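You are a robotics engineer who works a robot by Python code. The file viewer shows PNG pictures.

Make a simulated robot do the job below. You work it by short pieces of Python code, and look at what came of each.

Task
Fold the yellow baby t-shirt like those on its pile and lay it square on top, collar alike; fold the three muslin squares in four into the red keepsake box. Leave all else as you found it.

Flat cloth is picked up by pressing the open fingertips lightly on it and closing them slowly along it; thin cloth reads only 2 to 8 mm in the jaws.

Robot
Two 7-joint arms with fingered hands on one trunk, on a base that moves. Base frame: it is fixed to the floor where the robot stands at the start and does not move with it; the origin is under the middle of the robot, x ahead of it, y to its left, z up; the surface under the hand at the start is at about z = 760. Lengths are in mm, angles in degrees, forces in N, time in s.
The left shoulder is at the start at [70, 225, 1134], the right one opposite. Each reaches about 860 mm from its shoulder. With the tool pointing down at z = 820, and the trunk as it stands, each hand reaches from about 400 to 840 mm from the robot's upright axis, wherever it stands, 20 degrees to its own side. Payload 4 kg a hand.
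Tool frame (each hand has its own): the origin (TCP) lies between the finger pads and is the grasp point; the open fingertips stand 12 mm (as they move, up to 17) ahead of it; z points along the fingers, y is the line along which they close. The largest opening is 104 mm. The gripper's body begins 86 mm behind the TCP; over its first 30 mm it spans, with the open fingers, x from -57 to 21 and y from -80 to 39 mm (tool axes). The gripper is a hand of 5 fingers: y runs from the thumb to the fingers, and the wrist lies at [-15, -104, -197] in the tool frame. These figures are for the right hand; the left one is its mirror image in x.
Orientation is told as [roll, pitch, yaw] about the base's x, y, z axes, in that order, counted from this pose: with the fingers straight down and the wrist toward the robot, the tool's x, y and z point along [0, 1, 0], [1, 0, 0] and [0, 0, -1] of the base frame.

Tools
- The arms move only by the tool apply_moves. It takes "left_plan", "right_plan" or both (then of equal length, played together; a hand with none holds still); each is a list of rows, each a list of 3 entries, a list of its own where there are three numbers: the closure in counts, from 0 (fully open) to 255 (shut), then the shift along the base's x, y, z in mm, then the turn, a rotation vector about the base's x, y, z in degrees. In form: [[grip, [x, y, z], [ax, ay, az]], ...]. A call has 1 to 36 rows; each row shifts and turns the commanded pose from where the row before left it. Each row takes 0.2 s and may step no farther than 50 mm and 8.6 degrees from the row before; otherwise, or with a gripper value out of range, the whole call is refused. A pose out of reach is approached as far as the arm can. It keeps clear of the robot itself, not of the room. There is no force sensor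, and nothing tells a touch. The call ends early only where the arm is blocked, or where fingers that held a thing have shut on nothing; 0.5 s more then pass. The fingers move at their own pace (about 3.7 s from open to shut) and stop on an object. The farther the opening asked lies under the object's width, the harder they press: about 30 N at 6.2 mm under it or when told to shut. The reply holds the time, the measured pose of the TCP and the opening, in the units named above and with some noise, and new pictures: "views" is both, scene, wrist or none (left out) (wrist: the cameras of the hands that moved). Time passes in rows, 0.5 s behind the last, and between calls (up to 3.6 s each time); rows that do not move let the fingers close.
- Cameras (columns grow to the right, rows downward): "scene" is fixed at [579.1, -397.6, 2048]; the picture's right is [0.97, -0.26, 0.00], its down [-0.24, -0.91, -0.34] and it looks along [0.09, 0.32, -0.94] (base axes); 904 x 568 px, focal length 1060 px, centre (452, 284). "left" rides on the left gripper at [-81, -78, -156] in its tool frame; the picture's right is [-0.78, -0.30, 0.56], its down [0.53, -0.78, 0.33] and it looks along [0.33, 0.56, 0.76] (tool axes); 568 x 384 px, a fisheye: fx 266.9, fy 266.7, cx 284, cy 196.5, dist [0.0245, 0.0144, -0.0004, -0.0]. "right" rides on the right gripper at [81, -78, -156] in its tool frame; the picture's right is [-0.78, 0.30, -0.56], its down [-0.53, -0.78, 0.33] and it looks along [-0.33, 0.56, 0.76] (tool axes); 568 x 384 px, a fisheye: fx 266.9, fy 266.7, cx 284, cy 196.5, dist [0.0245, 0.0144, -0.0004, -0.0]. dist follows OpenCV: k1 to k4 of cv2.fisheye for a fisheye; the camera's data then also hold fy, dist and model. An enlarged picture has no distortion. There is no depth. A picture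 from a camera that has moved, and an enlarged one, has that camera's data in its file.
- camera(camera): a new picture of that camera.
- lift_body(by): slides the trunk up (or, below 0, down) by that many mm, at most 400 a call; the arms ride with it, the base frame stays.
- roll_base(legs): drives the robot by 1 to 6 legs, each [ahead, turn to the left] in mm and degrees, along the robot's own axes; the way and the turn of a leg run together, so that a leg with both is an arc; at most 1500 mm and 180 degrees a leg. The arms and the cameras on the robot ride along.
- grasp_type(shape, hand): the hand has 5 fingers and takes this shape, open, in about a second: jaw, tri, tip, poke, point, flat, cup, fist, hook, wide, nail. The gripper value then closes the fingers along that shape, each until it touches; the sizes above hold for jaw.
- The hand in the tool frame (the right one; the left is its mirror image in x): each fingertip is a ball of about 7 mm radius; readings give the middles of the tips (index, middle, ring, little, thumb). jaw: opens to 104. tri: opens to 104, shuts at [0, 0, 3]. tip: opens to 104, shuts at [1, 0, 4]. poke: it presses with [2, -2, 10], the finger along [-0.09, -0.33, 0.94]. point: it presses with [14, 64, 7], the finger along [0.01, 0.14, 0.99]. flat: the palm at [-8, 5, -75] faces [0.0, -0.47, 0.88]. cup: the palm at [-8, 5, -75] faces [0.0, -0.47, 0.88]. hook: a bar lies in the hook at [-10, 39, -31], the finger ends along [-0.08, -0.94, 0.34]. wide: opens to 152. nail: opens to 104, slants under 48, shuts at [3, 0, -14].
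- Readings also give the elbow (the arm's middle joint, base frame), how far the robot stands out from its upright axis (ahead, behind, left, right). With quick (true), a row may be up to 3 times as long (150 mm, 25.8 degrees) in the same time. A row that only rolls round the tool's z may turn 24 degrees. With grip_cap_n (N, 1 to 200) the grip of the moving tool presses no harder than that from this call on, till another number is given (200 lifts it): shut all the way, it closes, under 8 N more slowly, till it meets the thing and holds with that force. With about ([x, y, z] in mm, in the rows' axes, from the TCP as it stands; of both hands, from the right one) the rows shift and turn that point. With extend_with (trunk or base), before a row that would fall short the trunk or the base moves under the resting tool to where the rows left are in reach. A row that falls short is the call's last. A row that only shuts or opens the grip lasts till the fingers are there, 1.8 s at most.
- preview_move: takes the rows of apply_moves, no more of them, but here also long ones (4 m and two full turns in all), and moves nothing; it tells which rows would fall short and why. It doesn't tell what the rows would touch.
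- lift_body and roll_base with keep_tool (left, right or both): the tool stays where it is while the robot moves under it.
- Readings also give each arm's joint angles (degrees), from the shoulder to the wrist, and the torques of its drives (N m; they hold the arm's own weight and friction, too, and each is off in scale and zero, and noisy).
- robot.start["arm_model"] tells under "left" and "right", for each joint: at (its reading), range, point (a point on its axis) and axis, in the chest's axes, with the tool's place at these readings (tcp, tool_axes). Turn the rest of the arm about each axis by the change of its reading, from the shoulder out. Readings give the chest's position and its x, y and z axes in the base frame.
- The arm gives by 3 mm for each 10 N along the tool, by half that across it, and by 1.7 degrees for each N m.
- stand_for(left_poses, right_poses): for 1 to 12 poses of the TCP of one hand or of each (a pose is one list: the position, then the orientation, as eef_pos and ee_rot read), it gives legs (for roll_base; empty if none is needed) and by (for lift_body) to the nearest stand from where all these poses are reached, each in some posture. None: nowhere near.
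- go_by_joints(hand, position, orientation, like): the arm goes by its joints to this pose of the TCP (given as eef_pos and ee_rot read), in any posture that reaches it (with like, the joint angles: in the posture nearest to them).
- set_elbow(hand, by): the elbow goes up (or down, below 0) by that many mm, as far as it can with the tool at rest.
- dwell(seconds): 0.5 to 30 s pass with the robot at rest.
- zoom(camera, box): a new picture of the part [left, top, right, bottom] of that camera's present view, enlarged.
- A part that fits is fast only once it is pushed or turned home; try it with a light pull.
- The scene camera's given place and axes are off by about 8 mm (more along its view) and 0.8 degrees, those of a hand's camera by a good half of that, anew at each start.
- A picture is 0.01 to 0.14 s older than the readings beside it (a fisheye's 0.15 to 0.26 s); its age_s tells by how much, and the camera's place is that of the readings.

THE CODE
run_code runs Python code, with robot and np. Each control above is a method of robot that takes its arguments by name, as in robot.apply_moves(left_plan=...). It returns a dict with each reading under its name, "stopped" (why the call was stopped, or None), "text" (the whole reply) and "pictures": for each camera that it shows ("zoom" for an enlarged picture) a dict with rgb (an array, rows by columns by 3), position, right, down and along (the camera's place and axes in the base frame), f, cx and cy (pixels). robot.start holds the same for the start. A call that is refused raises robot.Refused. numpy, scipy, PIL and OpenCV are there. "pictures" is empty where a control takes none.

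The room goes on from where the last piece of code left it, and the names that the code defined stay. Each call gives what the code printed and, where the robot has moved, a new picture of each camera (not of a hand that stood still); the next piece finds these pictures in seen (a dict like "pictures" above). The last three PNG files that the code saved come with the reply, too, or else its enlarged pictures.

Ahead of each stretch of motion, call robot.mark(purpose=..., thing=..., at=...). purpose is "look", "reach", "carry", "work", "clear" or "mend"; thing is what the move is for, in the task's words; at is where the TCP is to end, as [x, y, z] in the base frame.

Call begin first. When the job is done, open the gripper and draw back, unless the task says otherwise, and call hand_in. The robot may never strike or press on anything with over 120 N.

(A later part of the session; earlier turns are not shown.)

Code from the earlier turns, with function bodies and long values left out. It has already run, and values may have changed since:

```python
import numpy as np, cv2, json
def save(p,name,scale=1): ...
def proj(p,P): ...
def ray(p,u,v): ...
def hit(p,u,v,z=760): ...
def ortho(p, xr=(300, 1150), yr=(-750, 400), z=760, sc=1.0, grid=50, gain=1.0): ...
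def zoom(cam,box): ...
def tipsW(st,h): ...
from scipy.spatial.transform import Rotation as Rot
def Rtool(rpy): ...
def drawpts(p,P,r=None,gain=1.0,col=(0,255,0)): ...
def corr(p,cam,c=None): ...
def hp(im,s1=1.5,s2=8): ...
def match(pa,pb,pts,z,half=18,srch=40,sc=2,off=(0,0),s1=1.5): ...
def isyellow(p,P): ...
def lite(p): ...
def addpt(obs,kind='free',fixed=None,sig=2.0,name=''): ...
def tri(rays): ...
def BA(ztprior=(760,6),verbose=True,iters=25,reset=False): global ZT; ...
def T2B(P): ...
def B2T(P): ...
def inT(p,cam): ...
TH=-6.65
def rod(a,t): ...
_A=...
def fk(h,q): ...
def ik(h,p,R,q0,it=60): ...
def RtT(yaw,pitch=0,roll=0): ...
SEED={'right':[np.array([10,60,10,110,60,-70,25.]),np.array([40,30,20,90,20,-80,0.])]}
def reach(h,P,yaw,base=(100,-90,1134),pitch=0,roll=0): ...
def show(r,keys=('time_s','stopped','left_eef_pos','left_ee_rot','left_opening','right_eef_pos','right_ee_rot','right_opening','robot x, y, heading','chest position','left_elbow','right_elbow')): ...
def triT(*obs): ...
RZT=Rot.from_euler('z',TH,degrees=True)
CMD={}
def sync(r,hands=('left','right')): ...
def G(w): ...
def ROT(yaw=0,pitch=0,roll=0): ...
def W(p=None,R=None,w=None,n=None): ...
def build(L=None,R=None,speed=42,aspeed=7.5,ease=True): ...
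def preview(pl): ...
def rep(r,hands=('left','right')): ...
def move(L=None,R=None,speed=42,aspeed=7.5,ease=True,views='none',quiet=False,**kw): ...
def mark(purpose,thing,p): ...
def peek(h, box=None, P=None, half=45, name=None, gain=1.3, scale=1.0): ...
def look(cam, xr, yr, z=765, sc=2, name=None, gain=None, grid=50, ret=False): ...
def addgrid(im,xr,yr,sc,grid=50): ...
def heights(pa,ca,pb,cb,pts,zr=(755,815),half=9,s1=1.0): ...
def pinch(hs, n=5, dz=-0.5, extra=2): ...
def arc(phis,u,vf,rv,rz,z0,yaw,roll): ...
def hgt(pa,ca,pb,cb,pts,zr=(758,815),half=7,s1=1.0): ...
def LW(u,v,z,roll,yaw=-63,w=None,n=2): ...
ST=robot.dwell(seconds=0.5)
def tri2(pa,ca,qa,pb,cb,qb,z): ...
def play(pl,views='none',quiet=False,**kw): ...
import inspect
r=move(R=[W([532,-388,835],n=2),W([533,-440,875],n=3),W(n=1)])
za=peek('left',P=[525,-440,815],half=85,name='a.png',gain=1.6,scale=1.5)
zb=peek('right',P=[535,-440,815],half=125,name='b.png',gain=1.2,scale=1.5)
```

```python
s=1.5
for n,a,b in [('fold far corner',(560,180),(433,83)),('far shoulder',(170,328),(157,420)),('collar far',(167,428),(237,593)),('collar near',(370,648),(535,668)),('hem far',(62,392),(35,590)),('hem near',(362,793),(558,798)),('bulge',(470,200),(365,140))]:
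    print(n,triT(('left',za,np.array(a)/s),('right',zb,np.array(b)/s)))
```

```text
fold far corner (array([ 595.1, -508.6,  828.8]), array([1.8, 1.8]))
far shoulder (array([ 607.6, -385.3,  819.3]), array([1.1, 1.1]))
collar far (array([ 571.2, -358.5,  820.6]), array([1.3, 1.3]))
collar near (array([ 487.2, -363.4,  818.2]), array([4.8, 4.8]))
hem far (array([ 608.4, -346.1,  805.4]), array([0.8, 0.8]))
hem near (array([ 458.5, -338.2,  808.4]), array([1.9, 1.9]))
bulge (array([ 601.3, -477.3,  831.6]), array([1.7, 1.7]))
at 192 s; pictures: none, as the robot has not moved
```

```python
zw=look('scene',(480,720),(115,375),z=765,sc=3.5,name='a.png',grid=25)
zb_=look('scene',(840,1070),(-260,0),z=765,sc=3.5,name='b.png',grid=25)
zg=look('left',(780,1030),(-540,-280),z=765,sc=3.5,name='c.png',grid=25)
print(r['text'])
```

```text
time_s: 191.7
left_eef_pos: [534.2, -253.5, 869.5]
left_ee_rot: [-18.0, 0.2, -6.4]
left_opening: 97.9
left_shape: jaw
left_fingertips: [[-5.3, 52.1, 4.7], [11.5, 56.5, 4.9], [27.4, 57.8, -0.3], [43.2, 53.8, -16.8], [-0.2, -57.6, 1.8]]
left_joint angles: [68.4, 12.2, -83.4, 97.4, 30.3, -83.4, 103.8]
left_joint torques: [16.52, -1.72, 6.1, 2.43, -0.54, 0.22, 0.07]
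left_elbow: [492.0, 138.0, 1037.0]
right_eef_pos: [480.4, -497.4, 875.9]
right_ee_rot: [0.0, 0.0, -96.8]
right_opening: 42.5
right_shape: jaw
right_fingertips: [[6.4, 28.9, 4.1], [-11.2, 29.0, 3.9], [-26.9, 28.7, 0.4], [-41.2, 32.5, -12.0], [0.0, -29.8, 2.7]]
right_joint angles: [77.0, 43.6, -85.4, 90.2, 49.1, -105.6, 120.1]
right_joint torques: [17.5, 1.7, 8.28, 0.11, -0.81, -0.41, -0.07]
right_elbow: [192.0, -512.0, 1100.0]
right joints allow a turn about the tool's z of: [70.0, -250.0]
trunk travel left (down, up): [-649.0, 291.0]
robot x, y, heading: [47.7, 9.6, -20.2]
stands out: [620.0, 270.0, 330.0, 510.0]
chest position: [45.8, 8.2, 1155.0]
chest axes: [[0.9393, -0.3431, -0.0003], [0.3431, 0.9393, 0.0], [0.0003, -0.0001, 1.0]]
at 192 s; pictures: a.png, b.png, c.png
```

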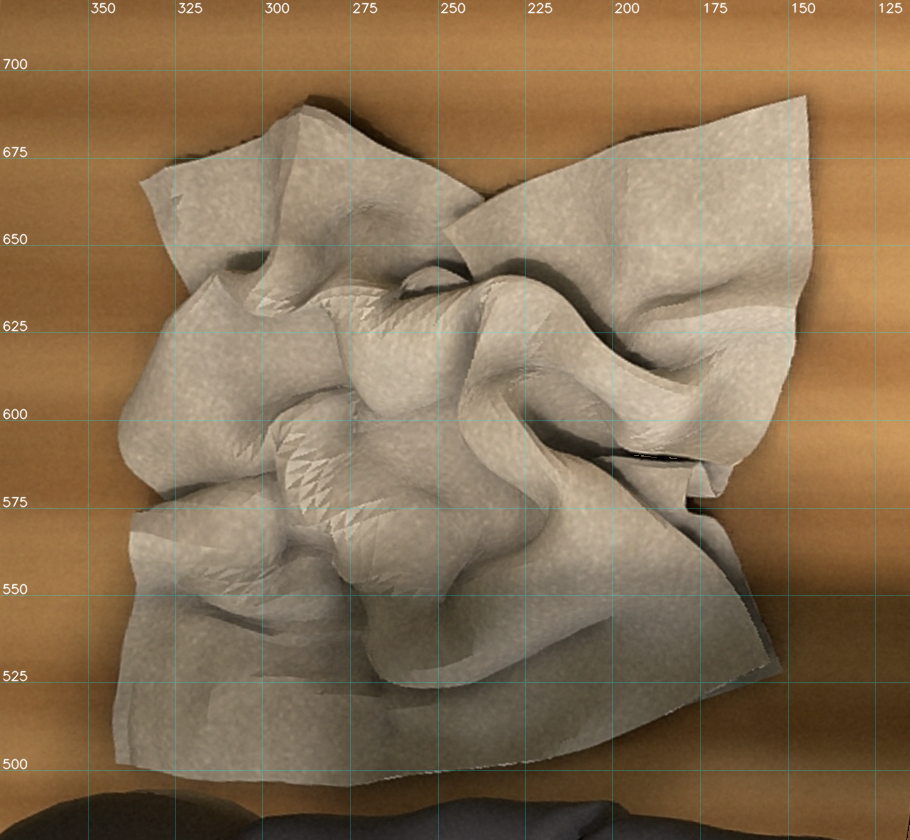

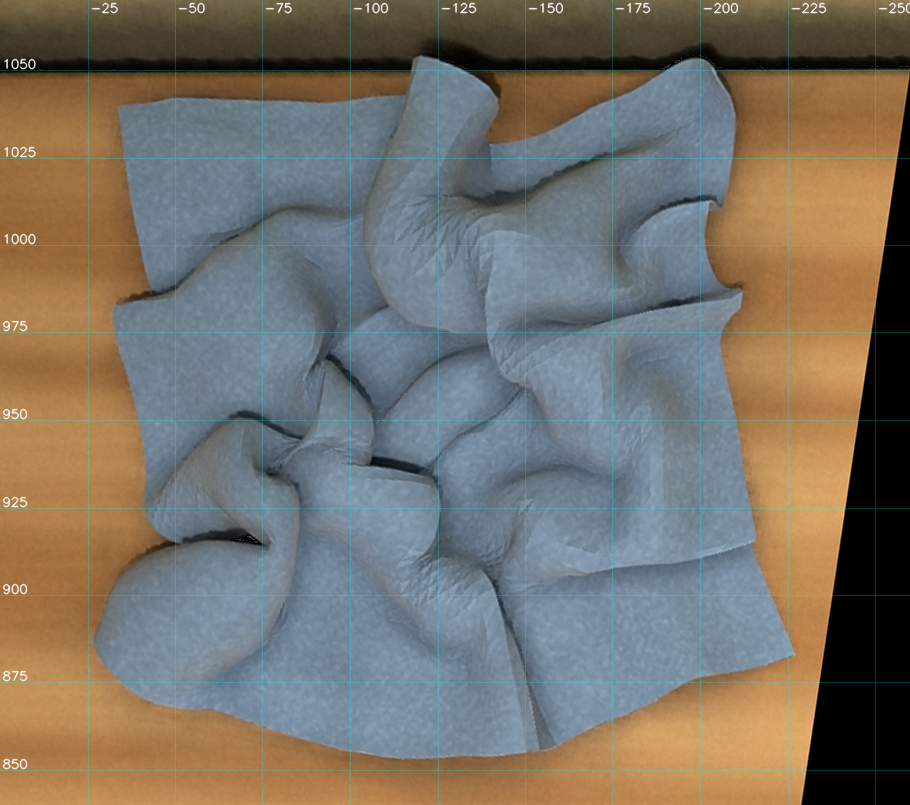

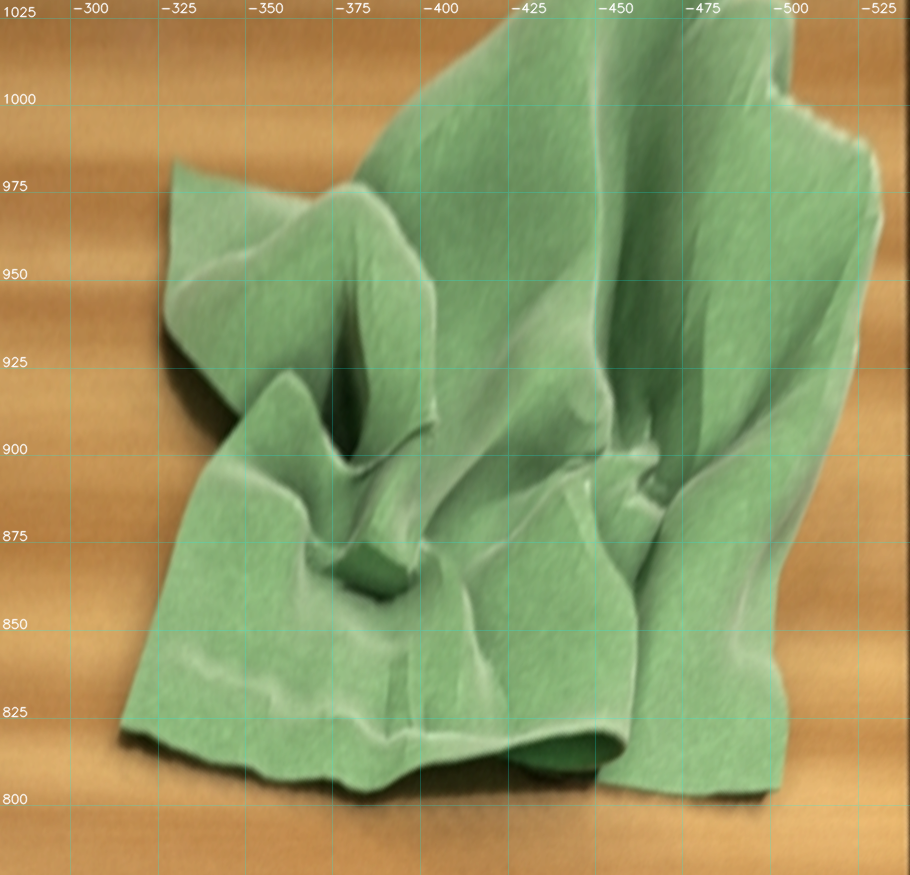

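```python
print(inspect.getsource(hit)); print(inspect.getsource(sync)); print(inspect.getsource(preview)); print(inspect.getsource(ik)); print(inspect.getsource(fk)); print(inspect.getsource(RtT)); print(SEED)
z=zoom('scene',[480,0,800,290]); save(np.clip(z['rgb']*2.0,0,255),'a.png',1.5)
ps=inT(robot.camera(camera='scene')['pictures']['scene'],'scene'); print(ps['position'])
for px in [(550,0),(570,97)]:
    print(px,hit(ps,px,0))
for px in [(727,0),(700,60)]:
    d=ray(ps,px); t=(1055-ps['position'][0])/d[0]; print(px,ps['position']+t*d)
```

```text
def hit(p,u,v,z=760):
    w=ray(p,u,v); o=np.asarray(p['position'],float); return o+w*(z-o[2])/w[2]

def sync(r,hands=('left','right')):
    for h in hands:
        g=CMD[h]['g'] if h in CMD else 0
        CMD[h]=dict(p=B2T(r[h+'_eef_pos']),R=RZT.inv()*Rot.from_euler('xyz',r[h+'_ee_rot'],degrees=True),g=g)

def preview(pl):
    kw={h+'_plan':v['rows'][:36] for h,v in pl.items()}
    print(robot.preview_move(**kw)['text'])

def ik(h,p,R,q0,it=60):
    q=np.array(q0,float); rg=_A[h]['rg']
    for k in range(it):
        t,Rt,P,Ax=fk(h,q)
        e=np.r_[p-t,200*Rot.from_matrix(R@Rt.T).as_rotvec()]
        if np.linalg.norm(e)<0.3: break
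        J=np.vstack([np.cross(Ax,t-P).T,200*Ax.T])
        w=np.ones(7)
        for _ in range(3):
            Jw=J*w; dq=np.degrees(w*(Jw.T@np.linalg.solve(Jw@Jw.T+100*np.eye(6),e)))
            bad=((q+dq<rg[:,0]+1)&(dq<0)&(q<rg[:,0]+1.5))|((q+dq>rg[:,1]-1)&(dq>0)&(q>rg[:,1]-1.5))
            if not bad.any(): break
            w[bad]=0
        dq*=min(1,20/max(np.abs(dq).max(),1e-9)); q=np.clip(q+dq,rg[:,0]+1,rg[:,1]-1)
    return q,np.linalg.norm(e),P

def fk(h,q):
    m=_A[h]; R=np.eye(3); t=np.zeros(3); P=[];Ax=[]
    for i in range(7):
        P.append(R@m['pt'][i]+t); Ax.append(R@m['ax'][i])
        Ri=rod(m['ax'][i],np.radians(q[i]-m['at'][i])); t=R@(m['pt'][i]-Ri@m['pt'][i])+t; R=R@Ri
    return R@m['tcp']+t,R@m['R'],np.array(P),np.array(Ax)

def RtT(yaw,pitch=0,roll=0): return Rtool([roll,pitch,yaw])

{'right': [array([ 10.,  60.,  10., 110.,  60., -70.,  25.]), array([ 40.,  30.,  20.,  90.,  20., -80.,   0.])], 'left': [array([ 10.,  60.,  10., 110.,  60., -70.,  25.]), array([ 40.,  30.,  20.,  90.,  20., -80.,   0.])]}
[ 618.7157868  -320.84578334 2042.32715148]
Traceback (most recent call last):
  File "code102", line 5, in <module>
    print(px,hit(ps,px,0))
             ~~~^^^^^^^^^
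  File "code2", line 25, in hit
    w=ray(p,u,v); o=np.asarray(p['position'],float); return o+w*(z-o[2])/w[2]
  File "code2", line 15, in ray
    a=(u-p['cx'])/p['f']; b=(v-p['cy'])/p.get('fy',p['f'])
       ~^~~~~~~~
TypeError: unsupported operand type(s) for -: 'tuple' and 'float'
at 192 s; pictures: a.png
```

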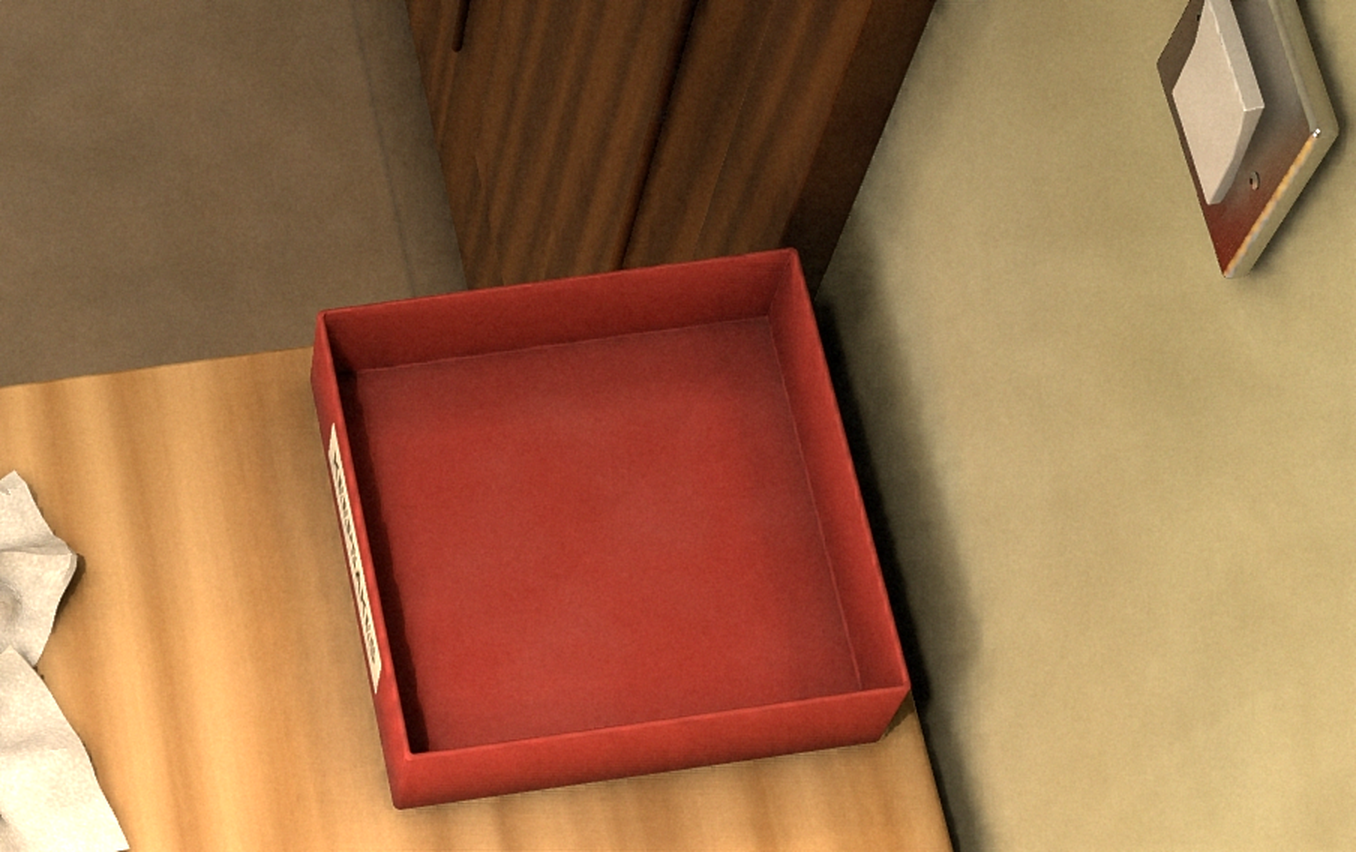

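```python
for px in [(550,0),(570,97)]:
    print(px,hit(ps,*px,0))
zz=inT(z,'scene')
for n,px in [('junction',(936,0)),('junction',(820,300)),('switch',(1235,275)),('switch',(1338,135))]:
    d=ray(zz,px[0]/1.5,px[1]/1.5); t=(1055-zz['position'][0])/d[0]; print(n,zz['position']+t*d)
for n,px,zv in [('rim NL',(320,313),821),('rim FL',(795,249),821),('rim FR',(907,686),821),('rim NR',(409,757),821),('floor FL',(768,317),764),('floor NL',(343,372),764),('bottom NR',(396,807),761),('bottom FR',(880,740),761)]:
    print(n,np.round(hit(zz,px[0]/1.5,px[1]/1.5,zv)))
pL=robot.camera(camera='left')['pictures']['left']; pR=robot.camera(camera='right')['pictures']['right']
save(np.clip(pL['rgb']*2.2,0,255),'a.png',2); save(np.clip(pR['rgb']*1.8,0,255),'b.png',2)
```

```text
(550, 0) [1060.14072517 1087.54878697    0.        ]
(570, 97) [1058.29918391  831.44857563    0.        ]
junction [1055.          376.47893148  986.75508773]
junction [1055.          370.90947976  759.91810093]
switch [1055.          145.19383614 1158.70830308]
switch [1055.          140.79556319 1246.54002032]
rim NL [812. 364. 821.]
rim FL [1029.  365.  821.]
rim FR [1029.  149.  821.]
rim NR [813. 148. 821.]
floor FL [1027.  363.  764.]
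floor NL [826. 364. 764.]
bottom NR [812. 148. 761.]
bottom FR [1031.  148.  761.]
at 192 s; pictures: a.png, b.png
```

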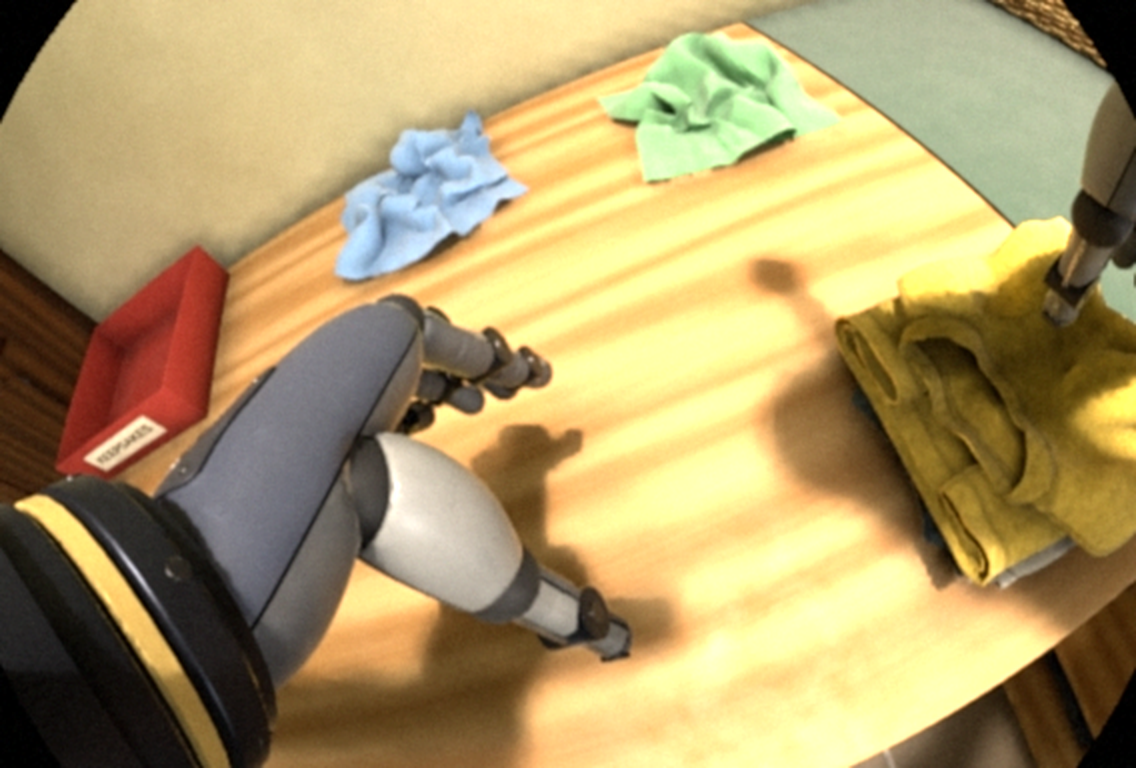

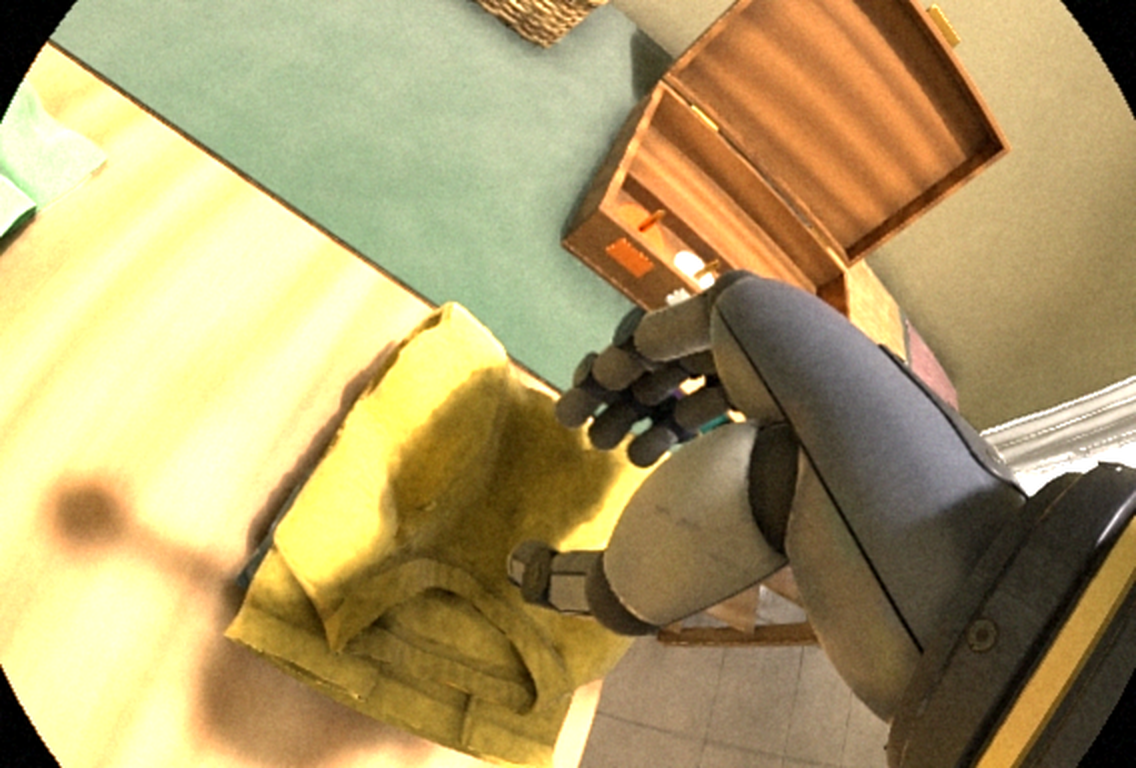

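```python
def poseB(P,R):
    if not isinstance(R,Rot): R=ROT(*np.atleast_1d(R))
    return [float(a) for a in np.r_[T2B(np.array(P,float)),(RZT*R).as_euler('xyz',degrees=True)]]
def base_after(legs,b=None):
    if b is None:
        x,y,hd=ST['robot x, y, heading'] if 'robot x, y, heading' in ST else (None,)*3
    else: x,y,hd=b
    for a,t in legs:
        if abs(t)<1e-6: x+=a*np.cos(np.radians(hd)); y+=a*np.sin(np.radians(hd))
        else:
            Rr=a/np.radians(t); x+=Rr*(np.sin(np.radians(hd+t))-np.sin(np.radians(hd))); y-=Rr*(np.cos(np.radians(hd+t))-np.cos(np.radians(hd)))
        hd+=t
    return np.round(B2T([x,y,0])[:2]),round(hd-TH,1)
print([k for k in ST.keys()], TH)
for Lp,Rp in [([poseB([970,200,785],-60)],[poseB([865,200,785],90)]),([poseB([1000,-20,775],0)],[poseB([1000,-240,775],0)]),([poseB([1030,-100,775],-90)],[poseB([1030,-300,775],90)])]:
    q=robot.stand_for(left_poses=Lp,right_poses=Rp); print(q['text'])
    try: print(base_after(q['legs'],(47.7,9.6,-20.2)))
    except Exception as e: print(e)
```

```text
['stopped', 'text', 'time_s', 'left_eef_pos', 'left_ee_rot', 'left_opening', 'left_shape', 'left_fingertips', 'left_joint angles', 'left_joint torques', 'left_elbow', 'right_eef_pos', 'right_ee_rot', 'right_opening', 'right_shape', 'right_fingertips', 'right_joint angles', 'right_joint torques', 'right_elbow', "right joints allow a turn about the tool's z of", 'trunk travel left (down, up)', 'robot x, y, heading', 'stands out', 'chest position', 'chest axes', 'pictures'] -6.65
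legs: [[0.0, 14.0], [309.2, 0.0], [0.0, 1.0]]
by: -100.0
(array([355.,  17.]), 1.5)
legs: [[375.0, 0.0]]
by: -100.0
(array([411., -73.]), -13.5)
legs: [[375.0, 0.0], [0.0, 15.0]]
by: -100.0
(array([411., -73.]), 1.5)
at 192 s; pictures: scene
```

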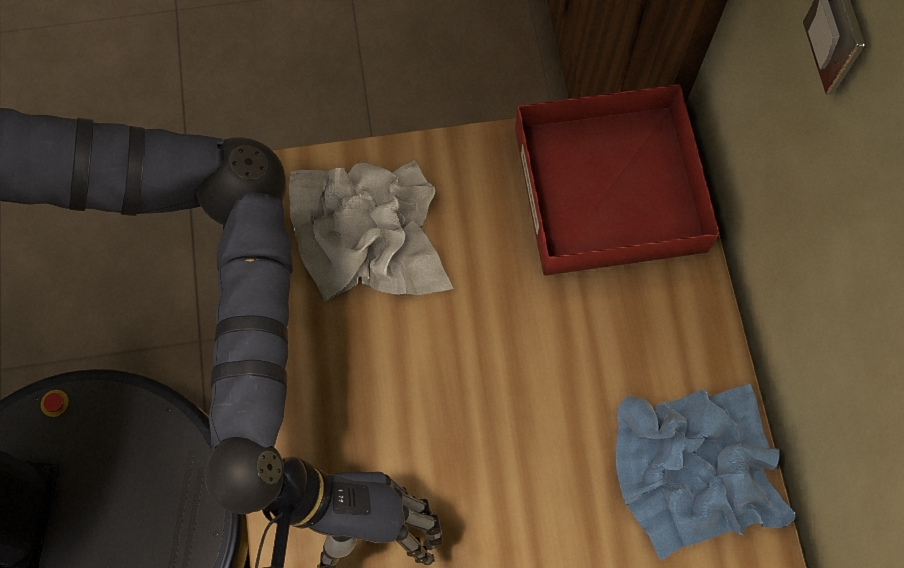

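```python
for c,n in (('left','a.png'),('right','b.png'),('scene','c.png')):
    p=robot.start['pictures'][c]; print(c,np.round(B2T(p['position'])))
    save(np.clip(p['rgb']*1.8,0,255),n,2 if c!='scene' else 1.3)
```

```text
left [ 353.   42. 1031.]
right [ 397. -275. 1056.]
scene [ 621. -328. 2048.]
at 192 s; pictures: a.png, b.png, c.png
```

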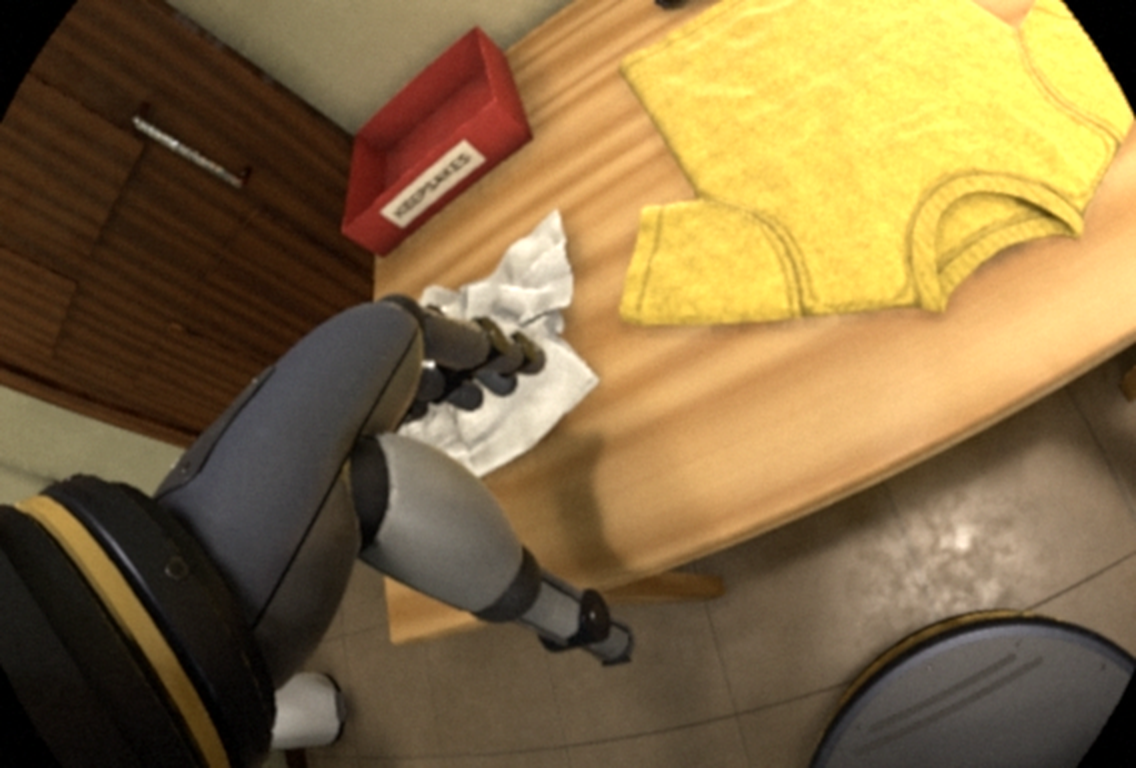

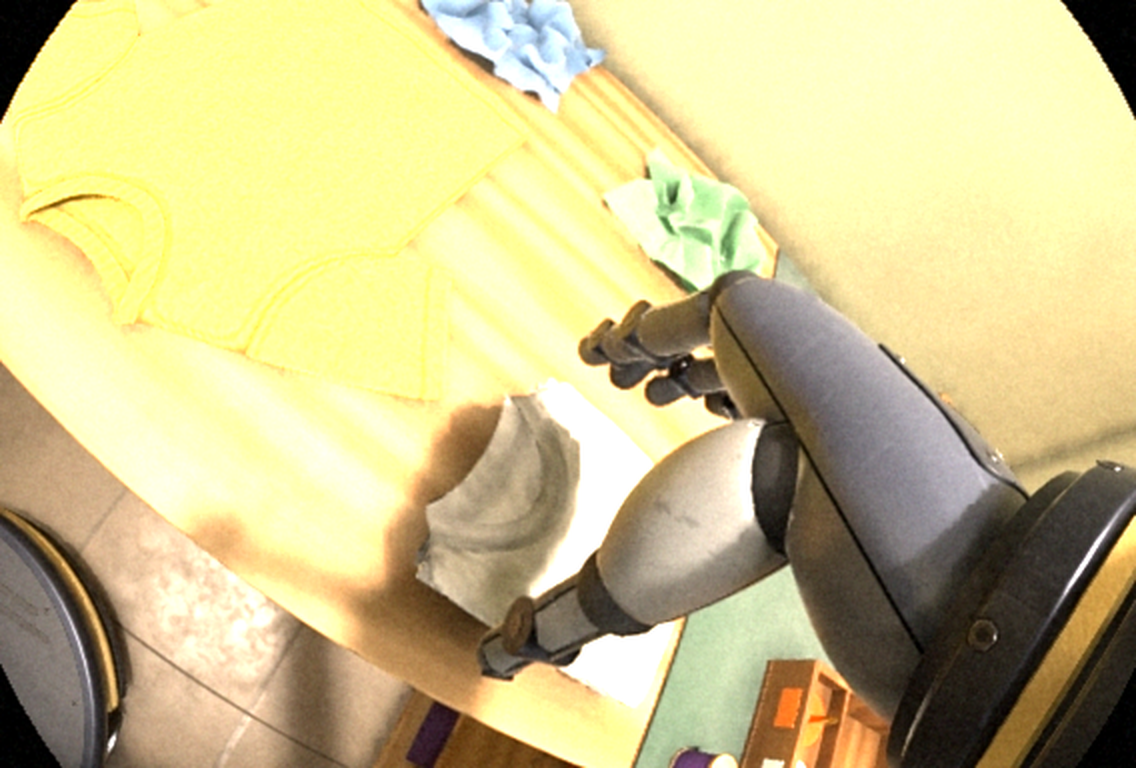

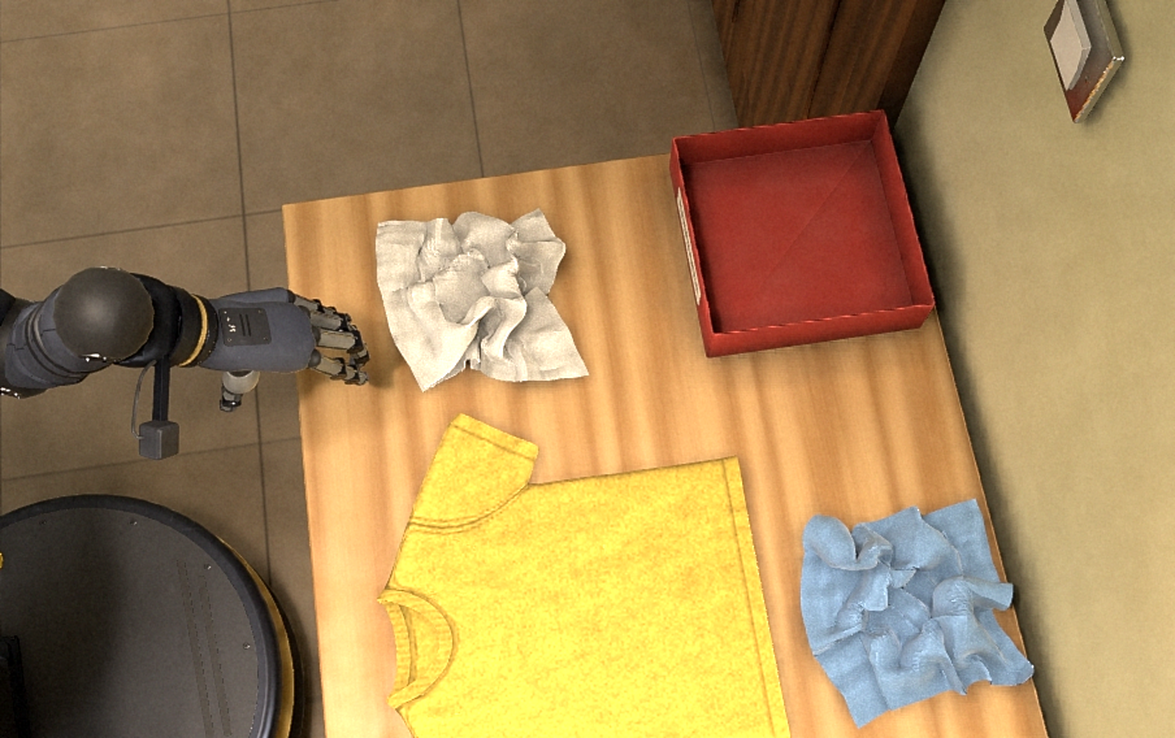

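```python
p=inT(robot.start['pictures']['left'],'left')
for px in [(722,578),(722,596),(900,482),(760,540),(1125,385)]:
    print(px,np.round(hit(p,px[0]/2,px[1]/2,0)))
p=inT(robot.start['pictures']['right'],'right')
for px,zv in [((415,690),0),((415,690),450),((380,765),450)]:
    print(px,zv,np.round(hit(p,px[0]/2,px[1]/2,zv)))
def RT(R):  # T-frame Rot -> tool matrix in T axes
    return R.as_matrix()@Rtool([0,0,0])
def rch(h,P,R,base,hd,cz=1154,seeds=None):
    if not isinstance(R,Rot): R=ROT(*np.atleast_1d(R))
    Z=ROT(-hd); Pc=Z.apply(np.array(P,float)-[base[0],base[1],cz]); M=RT(Z*R)
    best=None
    for q0 in (seeds or [np.array(ST[h+'_joint angles'])]+SEED[h]):
        q,e,PP=ik(h,Pc,M,q0,it=80)
        if best is None or e<best[1]: best=(q,e,PP)
        if e<0.5: break
    sh=best[2][1]; wr=Pc+M@np.array([-15 if h=='right' else 15,-104,-197])
    return round(best[1],1),round(float(np.linalg.norm(wr-sh)))
print(rch('right',CMD['right']['p'],CMD['right']['R'],(44,13.5),-13.5), rch('left',CMD['left']['p'],CMD['left']['R'],(44,13.5),-13.5))
for base,hd in [((260,40),5),((300,20),5),((330,10),5),((330,10),12)]:
    print(base,hd)
    for h,P,R in [('left',[970,330,930],-60),('left',[970,200,785],-60),('left',[970,320,785],-60),('left',[970,320,785],-90),('left',[865,320,785],-90),('right',[865,330,930],80),('right',[865,320,785],80),('right',[865,200,785],80),('right',[970,200,785],60),('right',[970,320,785],60)]:
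        print('   ',h,P,R,rch(h,P,R,base,hd,1100))
```

```text
(722, 578) [480. 340.   0.]
(722, 596) [446. 350.   0.]
(900, 482) [518. -44.   0.]
(760, 540) [524. 244.   0.]
(1125, 385) [ 478. -522.    0.]
(415, 690) 0 [ 415. -669.    0.]
(415, 690) 450 [ 409. -501.  450.]
(380, 765) 450 [ 314. -507.  450.]
(np.float64(0.0), 480) (np.float64(0.0), 453)
(260, 40) 5
    left [970, 330, 930] -60 (np.float64(0.2), 641)
    left [970, 200, 785] -60 (np.float64(0.2), 633)
    left [970, 320, 785] -60 (np.float64(6.4), 649)
    left [970, 320, 785] -90 (np.float64(51.7), 702)
    left [865, 320, 785] -90 (np.float64(0.1), 602)
    right [865, 330, 930] 80 (np.float64(11.5), 652)
    right [865, 320, 785] 80 (np.float64(13.6), 656)
    right [865, 200, 785] 80 (np.float64(0.2), 592)
    right [970, 200, 785] 60 (np.float64(16.1), 656)
    right [970, 320, 785] 60 (np.float64(57.0), 716)
(300, 20) 5
    left [970, 330, 930] -60 (np.float64(0.0), 608)
    left [970, 200, 785] -60 (np.float64(0.1), 595)
    left [970, 320, 785] -60 (np.float64(0.2), 616)
    left [970, 320, 785] -90 (np.float64(24.3), 669)
    left [865, 320, 785] -90 (np.float64(0.0), 570)
    right [865, 330, 930] 80 (np.float64(4.2), 635)
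    right [865, 320, 785] 80 (np.float64(5.0), 638)
    right [865, 200, 785] 80 (np.float64(0.0), 568)
    right [970, 200, 785] 60 (np.float64(0.1), 631)
    right [970, 320, 785] 60 (np.float64(45.6), 696)
(330, 10) 5
    left [970, 330, 930] -60 (np.float64(0.3), 583)
    left [970, 200, 785] -60 (np.float64(0.0), 566)
    left [970, 320, 785] -60 (np.float64(0.0), 591)
    left [970, 320, 785] -90 (np.float64(1.4), 643)
    left [865, 320, 785] -90 (np.float64(0.0), 546)
    right [865, 330, 930] 80 (np.float64(0.1), 620)
    right [865, 320, 785] 80 (np.float64(0.0), 623)
    right [865, 200, 785] 80 (np.float64(0.3), 549)
    right [970, 200, 785] 60 (np.float64(0.1), 610)
    right [970, 320, 785] 60 (np.float64(36.6), 679)
(330, 10) 12
    left [970, 330, 930] -60 (np.float64(0.0), 608)
    left [970, 200, 785] -60 (np.float64(0.1), 594)
    left [970, 320, 785] -60 (np.float64(0.2), 616)
    left [970, 320, 785] -90 (np.float64(23.0), 669)
    left [865, 320, 785] -90 (np.float64(0.0), 570)
    right [865, 330, 930] 80 (np.float64(0.1), 592)
    right [865, 320, 785] 80 (np.float64(0.2), 597)
    right [865, 200, 785] 80 (np.float64(0.0), 521)
    right [970, 200, 785] 60 (np.float64(0.1), 582)
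    right [970, 320, 785] 60 (np.float64(7.9), 652)
at 192 s; pictures: none, as the robot has not moved
```

```python
z1=peek('scene',P=[545,180,765],half=30,name='a.png',gain=2.0)
z2=peek('scene',P=[525,320,765],half=30,name='b.png',gain=2.4)
p=robot.start['pictures']['left']
im=p['rgb'][95:245,180:320]; save(np.clip(im*1.15,0,255),'c.png',6)
```

```text
Traceback (most recent call last):
  File "code107", line 1, in <module>
    z1=peek('scene',P=[545,180,765],half=30,name='a.png',gain=2.0)
  File "code18", line 5, in peek
    pc=inT(robot.camera(camera=h)['pictures'][h],h)
  File "code9", line 13, in inT
    for k in ('position','right','down','along'): q[k]=B2T(q[k])
                                                       ~~~^^^^^^
  File "code9", line 10, in B2T
    def B2T(P): return np.asarray(P,float)@RT
                       ~~~~~~~~~~~~~~~~~~~^~~
ValueError: matmul: Input operand 1 does not have enough dimensions (has 0, gufunc core with signature (n?,k),(k,m?)->(n?,m?) requires 1)
at 192 s; pictures: none, as the robot has not moved
```

```python
RT=RZT.as_matrix()
def toolM(R): return R.as_matrix()@Rtool([0,0,0])
def rch(h,P,R,base,hd,cz=1154,seeds=None):
    if not isinstance(R,Rot): R=ROT(*np.atleast_1d(R))
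    Z=ROT(-hd); Pc=Z.apply(np.array(P,float)-[base[0],base[1],cz]); M=toolM(Z*R)
    best=None
    for q0 in (seeds or [np.array(ST[h+'_joint angles'])]+SEED[h]):
        q,e,PP=ik(h,Pc,M,q0,it=80)
        if best is None or e<best[1]: best=(q,e,PP)
        if e<0.5: break
    sh=best[2][1]; wr=Pc+M@np.array([-15 if h=='right' else 15,-104,-197])
    return float(round(best[1],1)),round(float(np.linalg.norm(wr-sh)))
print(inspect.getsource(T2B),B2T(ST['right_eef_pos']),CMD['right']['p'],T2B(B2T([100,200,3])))
z1=peek('scene',P=[545,180,765],half=36,name='a.png',gain=2.0)
z2=peek('scene',P=[525,320,765],half=36,name='b.png',gain=2.4)
p=robot.start['pictures']['left']
im=p['rgb'][95:245,180:320]; save(np.clip(im*1.15,0,255),'c.png',6)
```

```text
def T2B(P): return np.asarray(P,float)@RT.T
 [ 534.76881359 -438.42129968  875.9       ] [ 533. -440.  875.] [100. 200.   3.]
at 192 s; pictures: a.png, b.png, c.png
```

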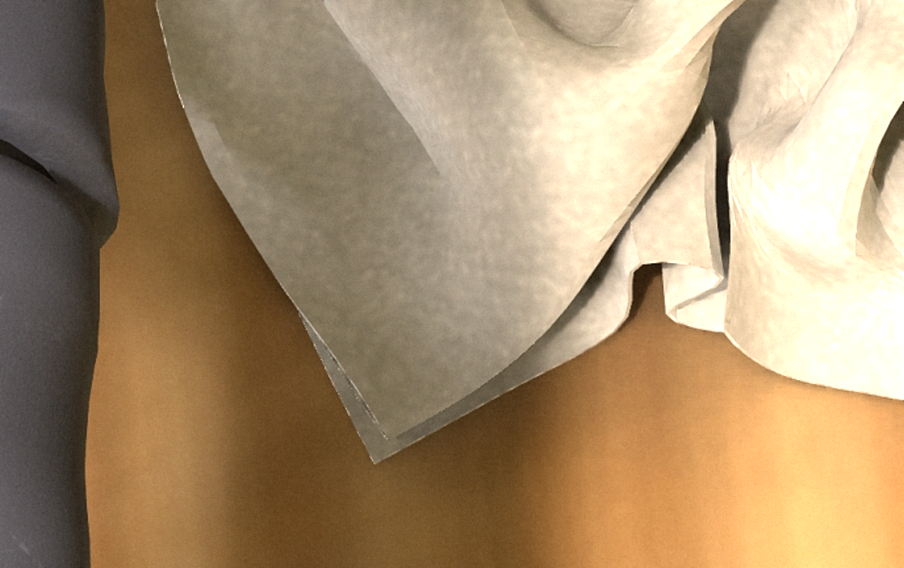

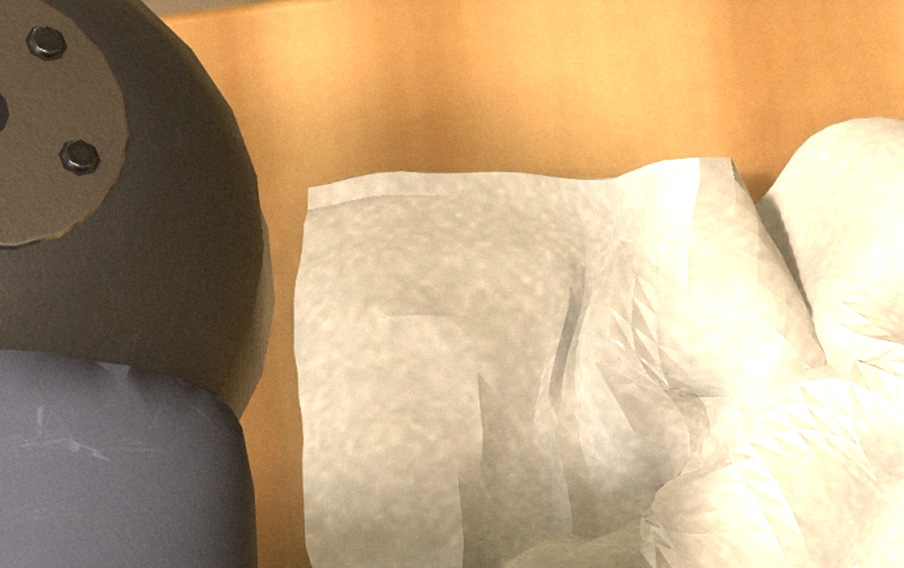

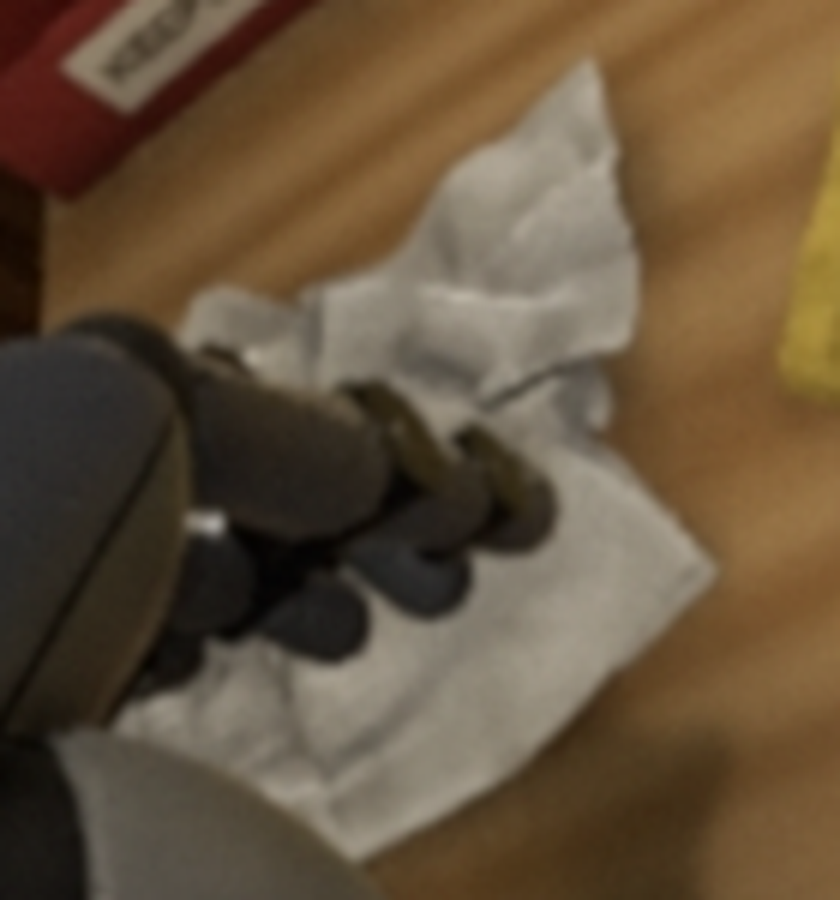

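```python
z1=peek('scene',P=[665,175,765],half=40,name='a.png',gain=1.5)
z2=peek('scene',P=[655,305,765],half=40,name='b.png',gain=1.5)
zw=look('scene',(600,710),(260,360),z=764,sc=8,name='c.png',grid=10)
```

```text
at 192 s; pictures: a.png, b.png, c.png
```

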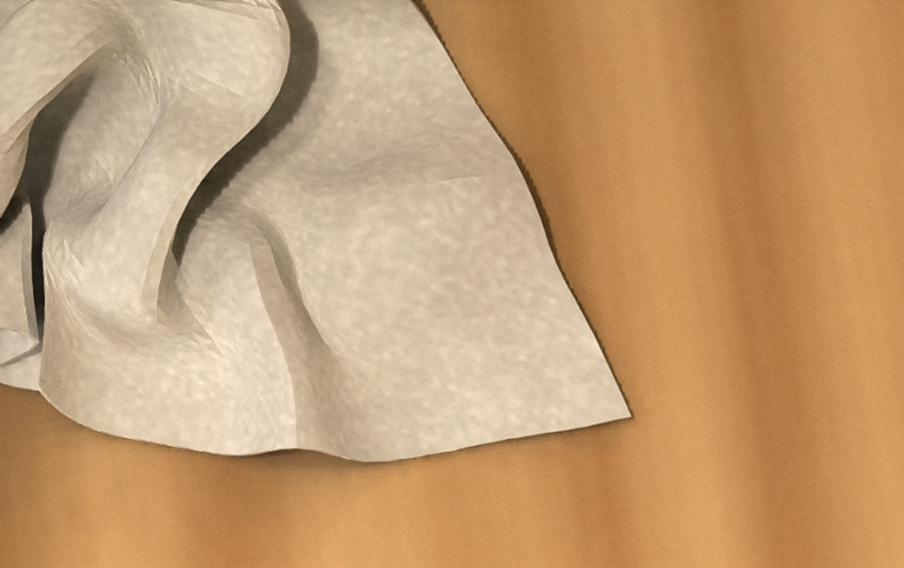

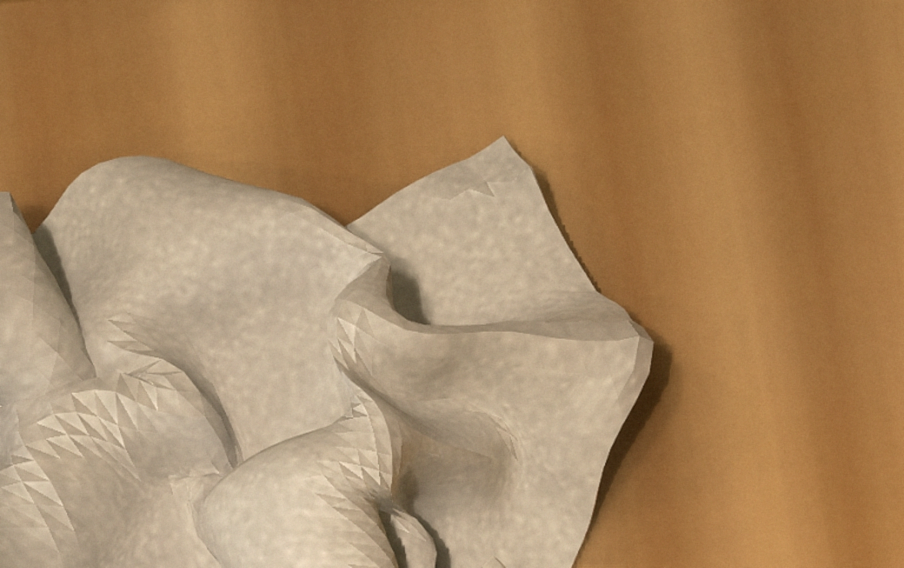

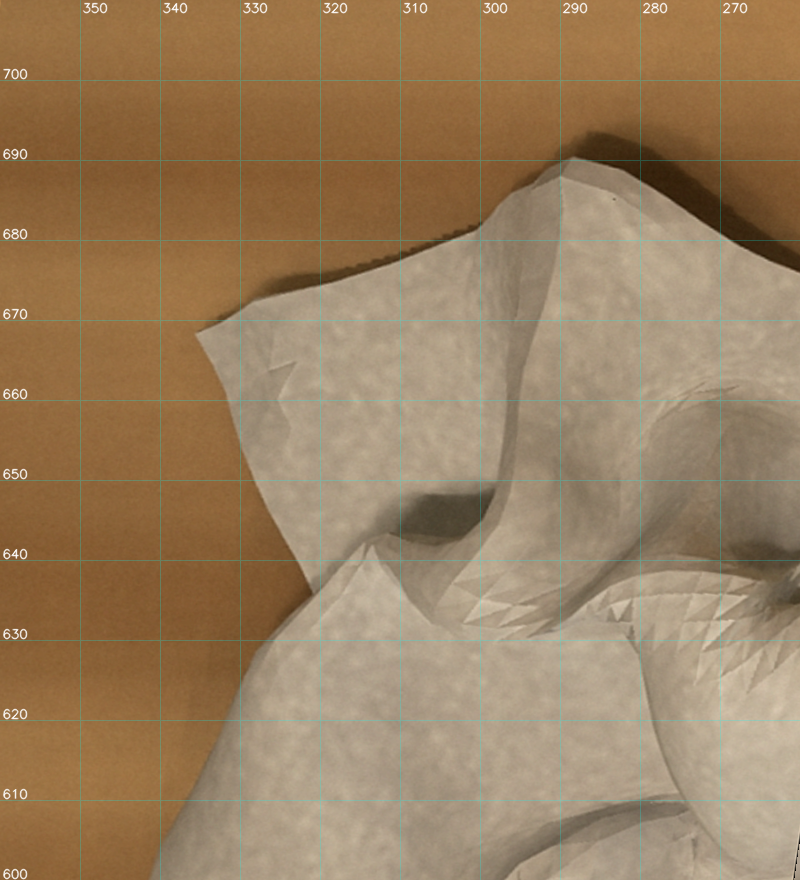

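```python
b0=tuple(ST['robot x, y, heading'])
for legs in ([[80,20],[168,2]],[[90,22],[160,0]],[[250,30]]):
    print(legs,base_after(legs,b0))
print(_A['left']['rg'])
base,hd=(292,30),8
for h,P,R in [('left',[900,-50,773],-40),('right',[900,-205,773],40),('left',[800,50,1040],-35),('right',[800,-170,1040],35),('left',[960,50,900],-35),('right',[960,-170,900],35),('left',[810,50,780],-35),('right',[810,-170,780],35),
   ('left',[920,-60,773],-75),('right',[820,-60,773],90),('right',[920,-60,773],90),('left',[820,-60,773],-90),
   ('left',[970,200,930],-60),('left',[970,310,785],-60),('left',[970,310,785],-75),('right',[870,310,785],80),('right',[870,200,930],80),
   ('left',[660,316,773],20),('right',[668,170,773],40),('left',[845,-337,773],-45),('right',[832,-480,773],45)]:
    print(h,P,R,rch(h,P,R,base,hd,1154),rch(h,P,R,base,hd,1080))
```

```text
[[80, 20], [168, 2]] (array([292.,  32.]), 8.5)
[[90, 22], [160, 0]] (array([294.,  35.]), 8.5)
[[250, 30]] (array([293.,  21.]), 16.5)
[[ -66.  170.]
 [ -23.  147.]
 [-147.  147.]
 [   2.  144.]
 [-164.  164.]
 [-115.  115.]
 [-172.  172.]]
left [900, -50, 773] -40 (0.2, 582) (0.1, 563)
right [900, -205, 773] 40 (0.0, 485) (0.0, 462)
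left [800, 50, 1040] -35 (0.0, 426) (0.0, 446)
right [800, -170, 1040] 35 (0.0, 346) (0.0, 371)
left [960, 50, 900] -35 (0.0, 574) (0.0, 571)
right [960, -170, 900] 35 (0.1, 498) (0.1, 495)
left [810, 50, 780] -35 (0.0, 463) (0.1, 440)
right [810, -170, 780] 35 (0.0, 389) (0.1, 361)
left [920, -60, 773] -75 (2.4, 644) (0.0, 627)
right [820, -60, 773] 90 (0.0, 480) (0.2, 456)
right [920, -60, 773] 90 (0.0, 573) (0.0, 554)
left [820, -60, 773] -90 (0.0, 580) (0.0, 561)
left [970, 200, 930] -60 (0.1, 603) (0.0, 604)
left [970, 310, 785] -60 (0.4, 642) (0.0, 626)
left [970, 310, 785] -75 (25.0, 668) (11.9, 653)
right [870, 310, 785] 80 (0.3, 636) (0.2, 620)
right [870, 200, 930] 80 (0.3, 550) (0.2, 552)
left [660, 316, 773] 20 (0.2, 294) (0.0, 254)
right [668, 170, 773] 40 (0.0, 389) (0.1, 360)
left [845, -337, 773] -45 (178.6, 710) (151.3, 695)
right [832, -480, 773] 45 (0.1, 567) (0.1, 547)
at 192 s; pictures: none, as the robot has not moved
```

```python
mark('reach','blue muslin square',[900,-130,870])
r=robot.roll_base(legs=[[80,20],[180,2]])
print(r['text']); ST=r; sync(r)
print(base_after([],tuple(r['robot x, y, heading'])), CMD['left']['p'],CMD['right']['p'],CMD['left']['R'].as_euler('xyz',degrees=True),CMD['right']['R'].as_euler('xyz',degrees=True))
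```

```text
time_s: 194.9
left_eef_pos: [854.7, -67.5, 870.2]
left_ee_rot: [-18.1, -0.2, 15.2]
left_opening: 97.9
left_shape: jaw
left_fingertips: [[-5.3, 52.1, 4.7], [11.5, 56.5, 4.9], [27.4, 57.8, -0.3], [43.2, 53.8, -16.8], [-0.2, -57.6, 1.8]]
left_joint angles: [68.3, 12.2, -83.5, 97.5, 29.9, -83.4, 103.8]
left_joint torques: [16.14, -1.71, 6.07, 2.46, -0.58, 0.2, 0.14]
left_elbow: [671.0, 282.0, 1036.0]
right_eef_pos: [894.1, -314.4, 876.4]
right_ee_rot: [0.0, 0.0, -74.9]
right_opening: 42.5
right_shape: jaw
right_fingertips: [[6.4, 28.9, 4.1], [-11.2, 29.0, 3.9], [-26.9, 28.7, 0.4], [-41.2, 32.5, -12.0], [0.0, -29.8, 2.7]]
right_joint angles: [77.0, 43.8, -85.3, 90.4, 49.0, -105.5, 119.8]
right_joint torques: [17.53, 1.53, 8.43, -0.13, -0.72, -0.36, -0.08]
right_elbow: [632.0, -434.0, 1100.0]
trunk travel left (down, up): [-650.0, 290.0]
robot x, y, heading: [307.6, -2.7, 1.7]
stands out: [620.0, 270.0, 330.0, 510.0]
chest position: [303.6, -4.0, 1155.0]
chest axes: [[0.9996, 0.0271, 0.001], [-0.0271, 0.9996, 0.0001], [-0.001, -0.0002, 1.0]]
(array([306.,  33.]), 8.3) [856.7664209   31.93180266 870.2       ] [ 924.49334569 -208.7443982   876.4       ] [-18.1   -0.2   21.85] [  0.     0.   -68.25]
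at 195 s; pictures: scene, right, left
```

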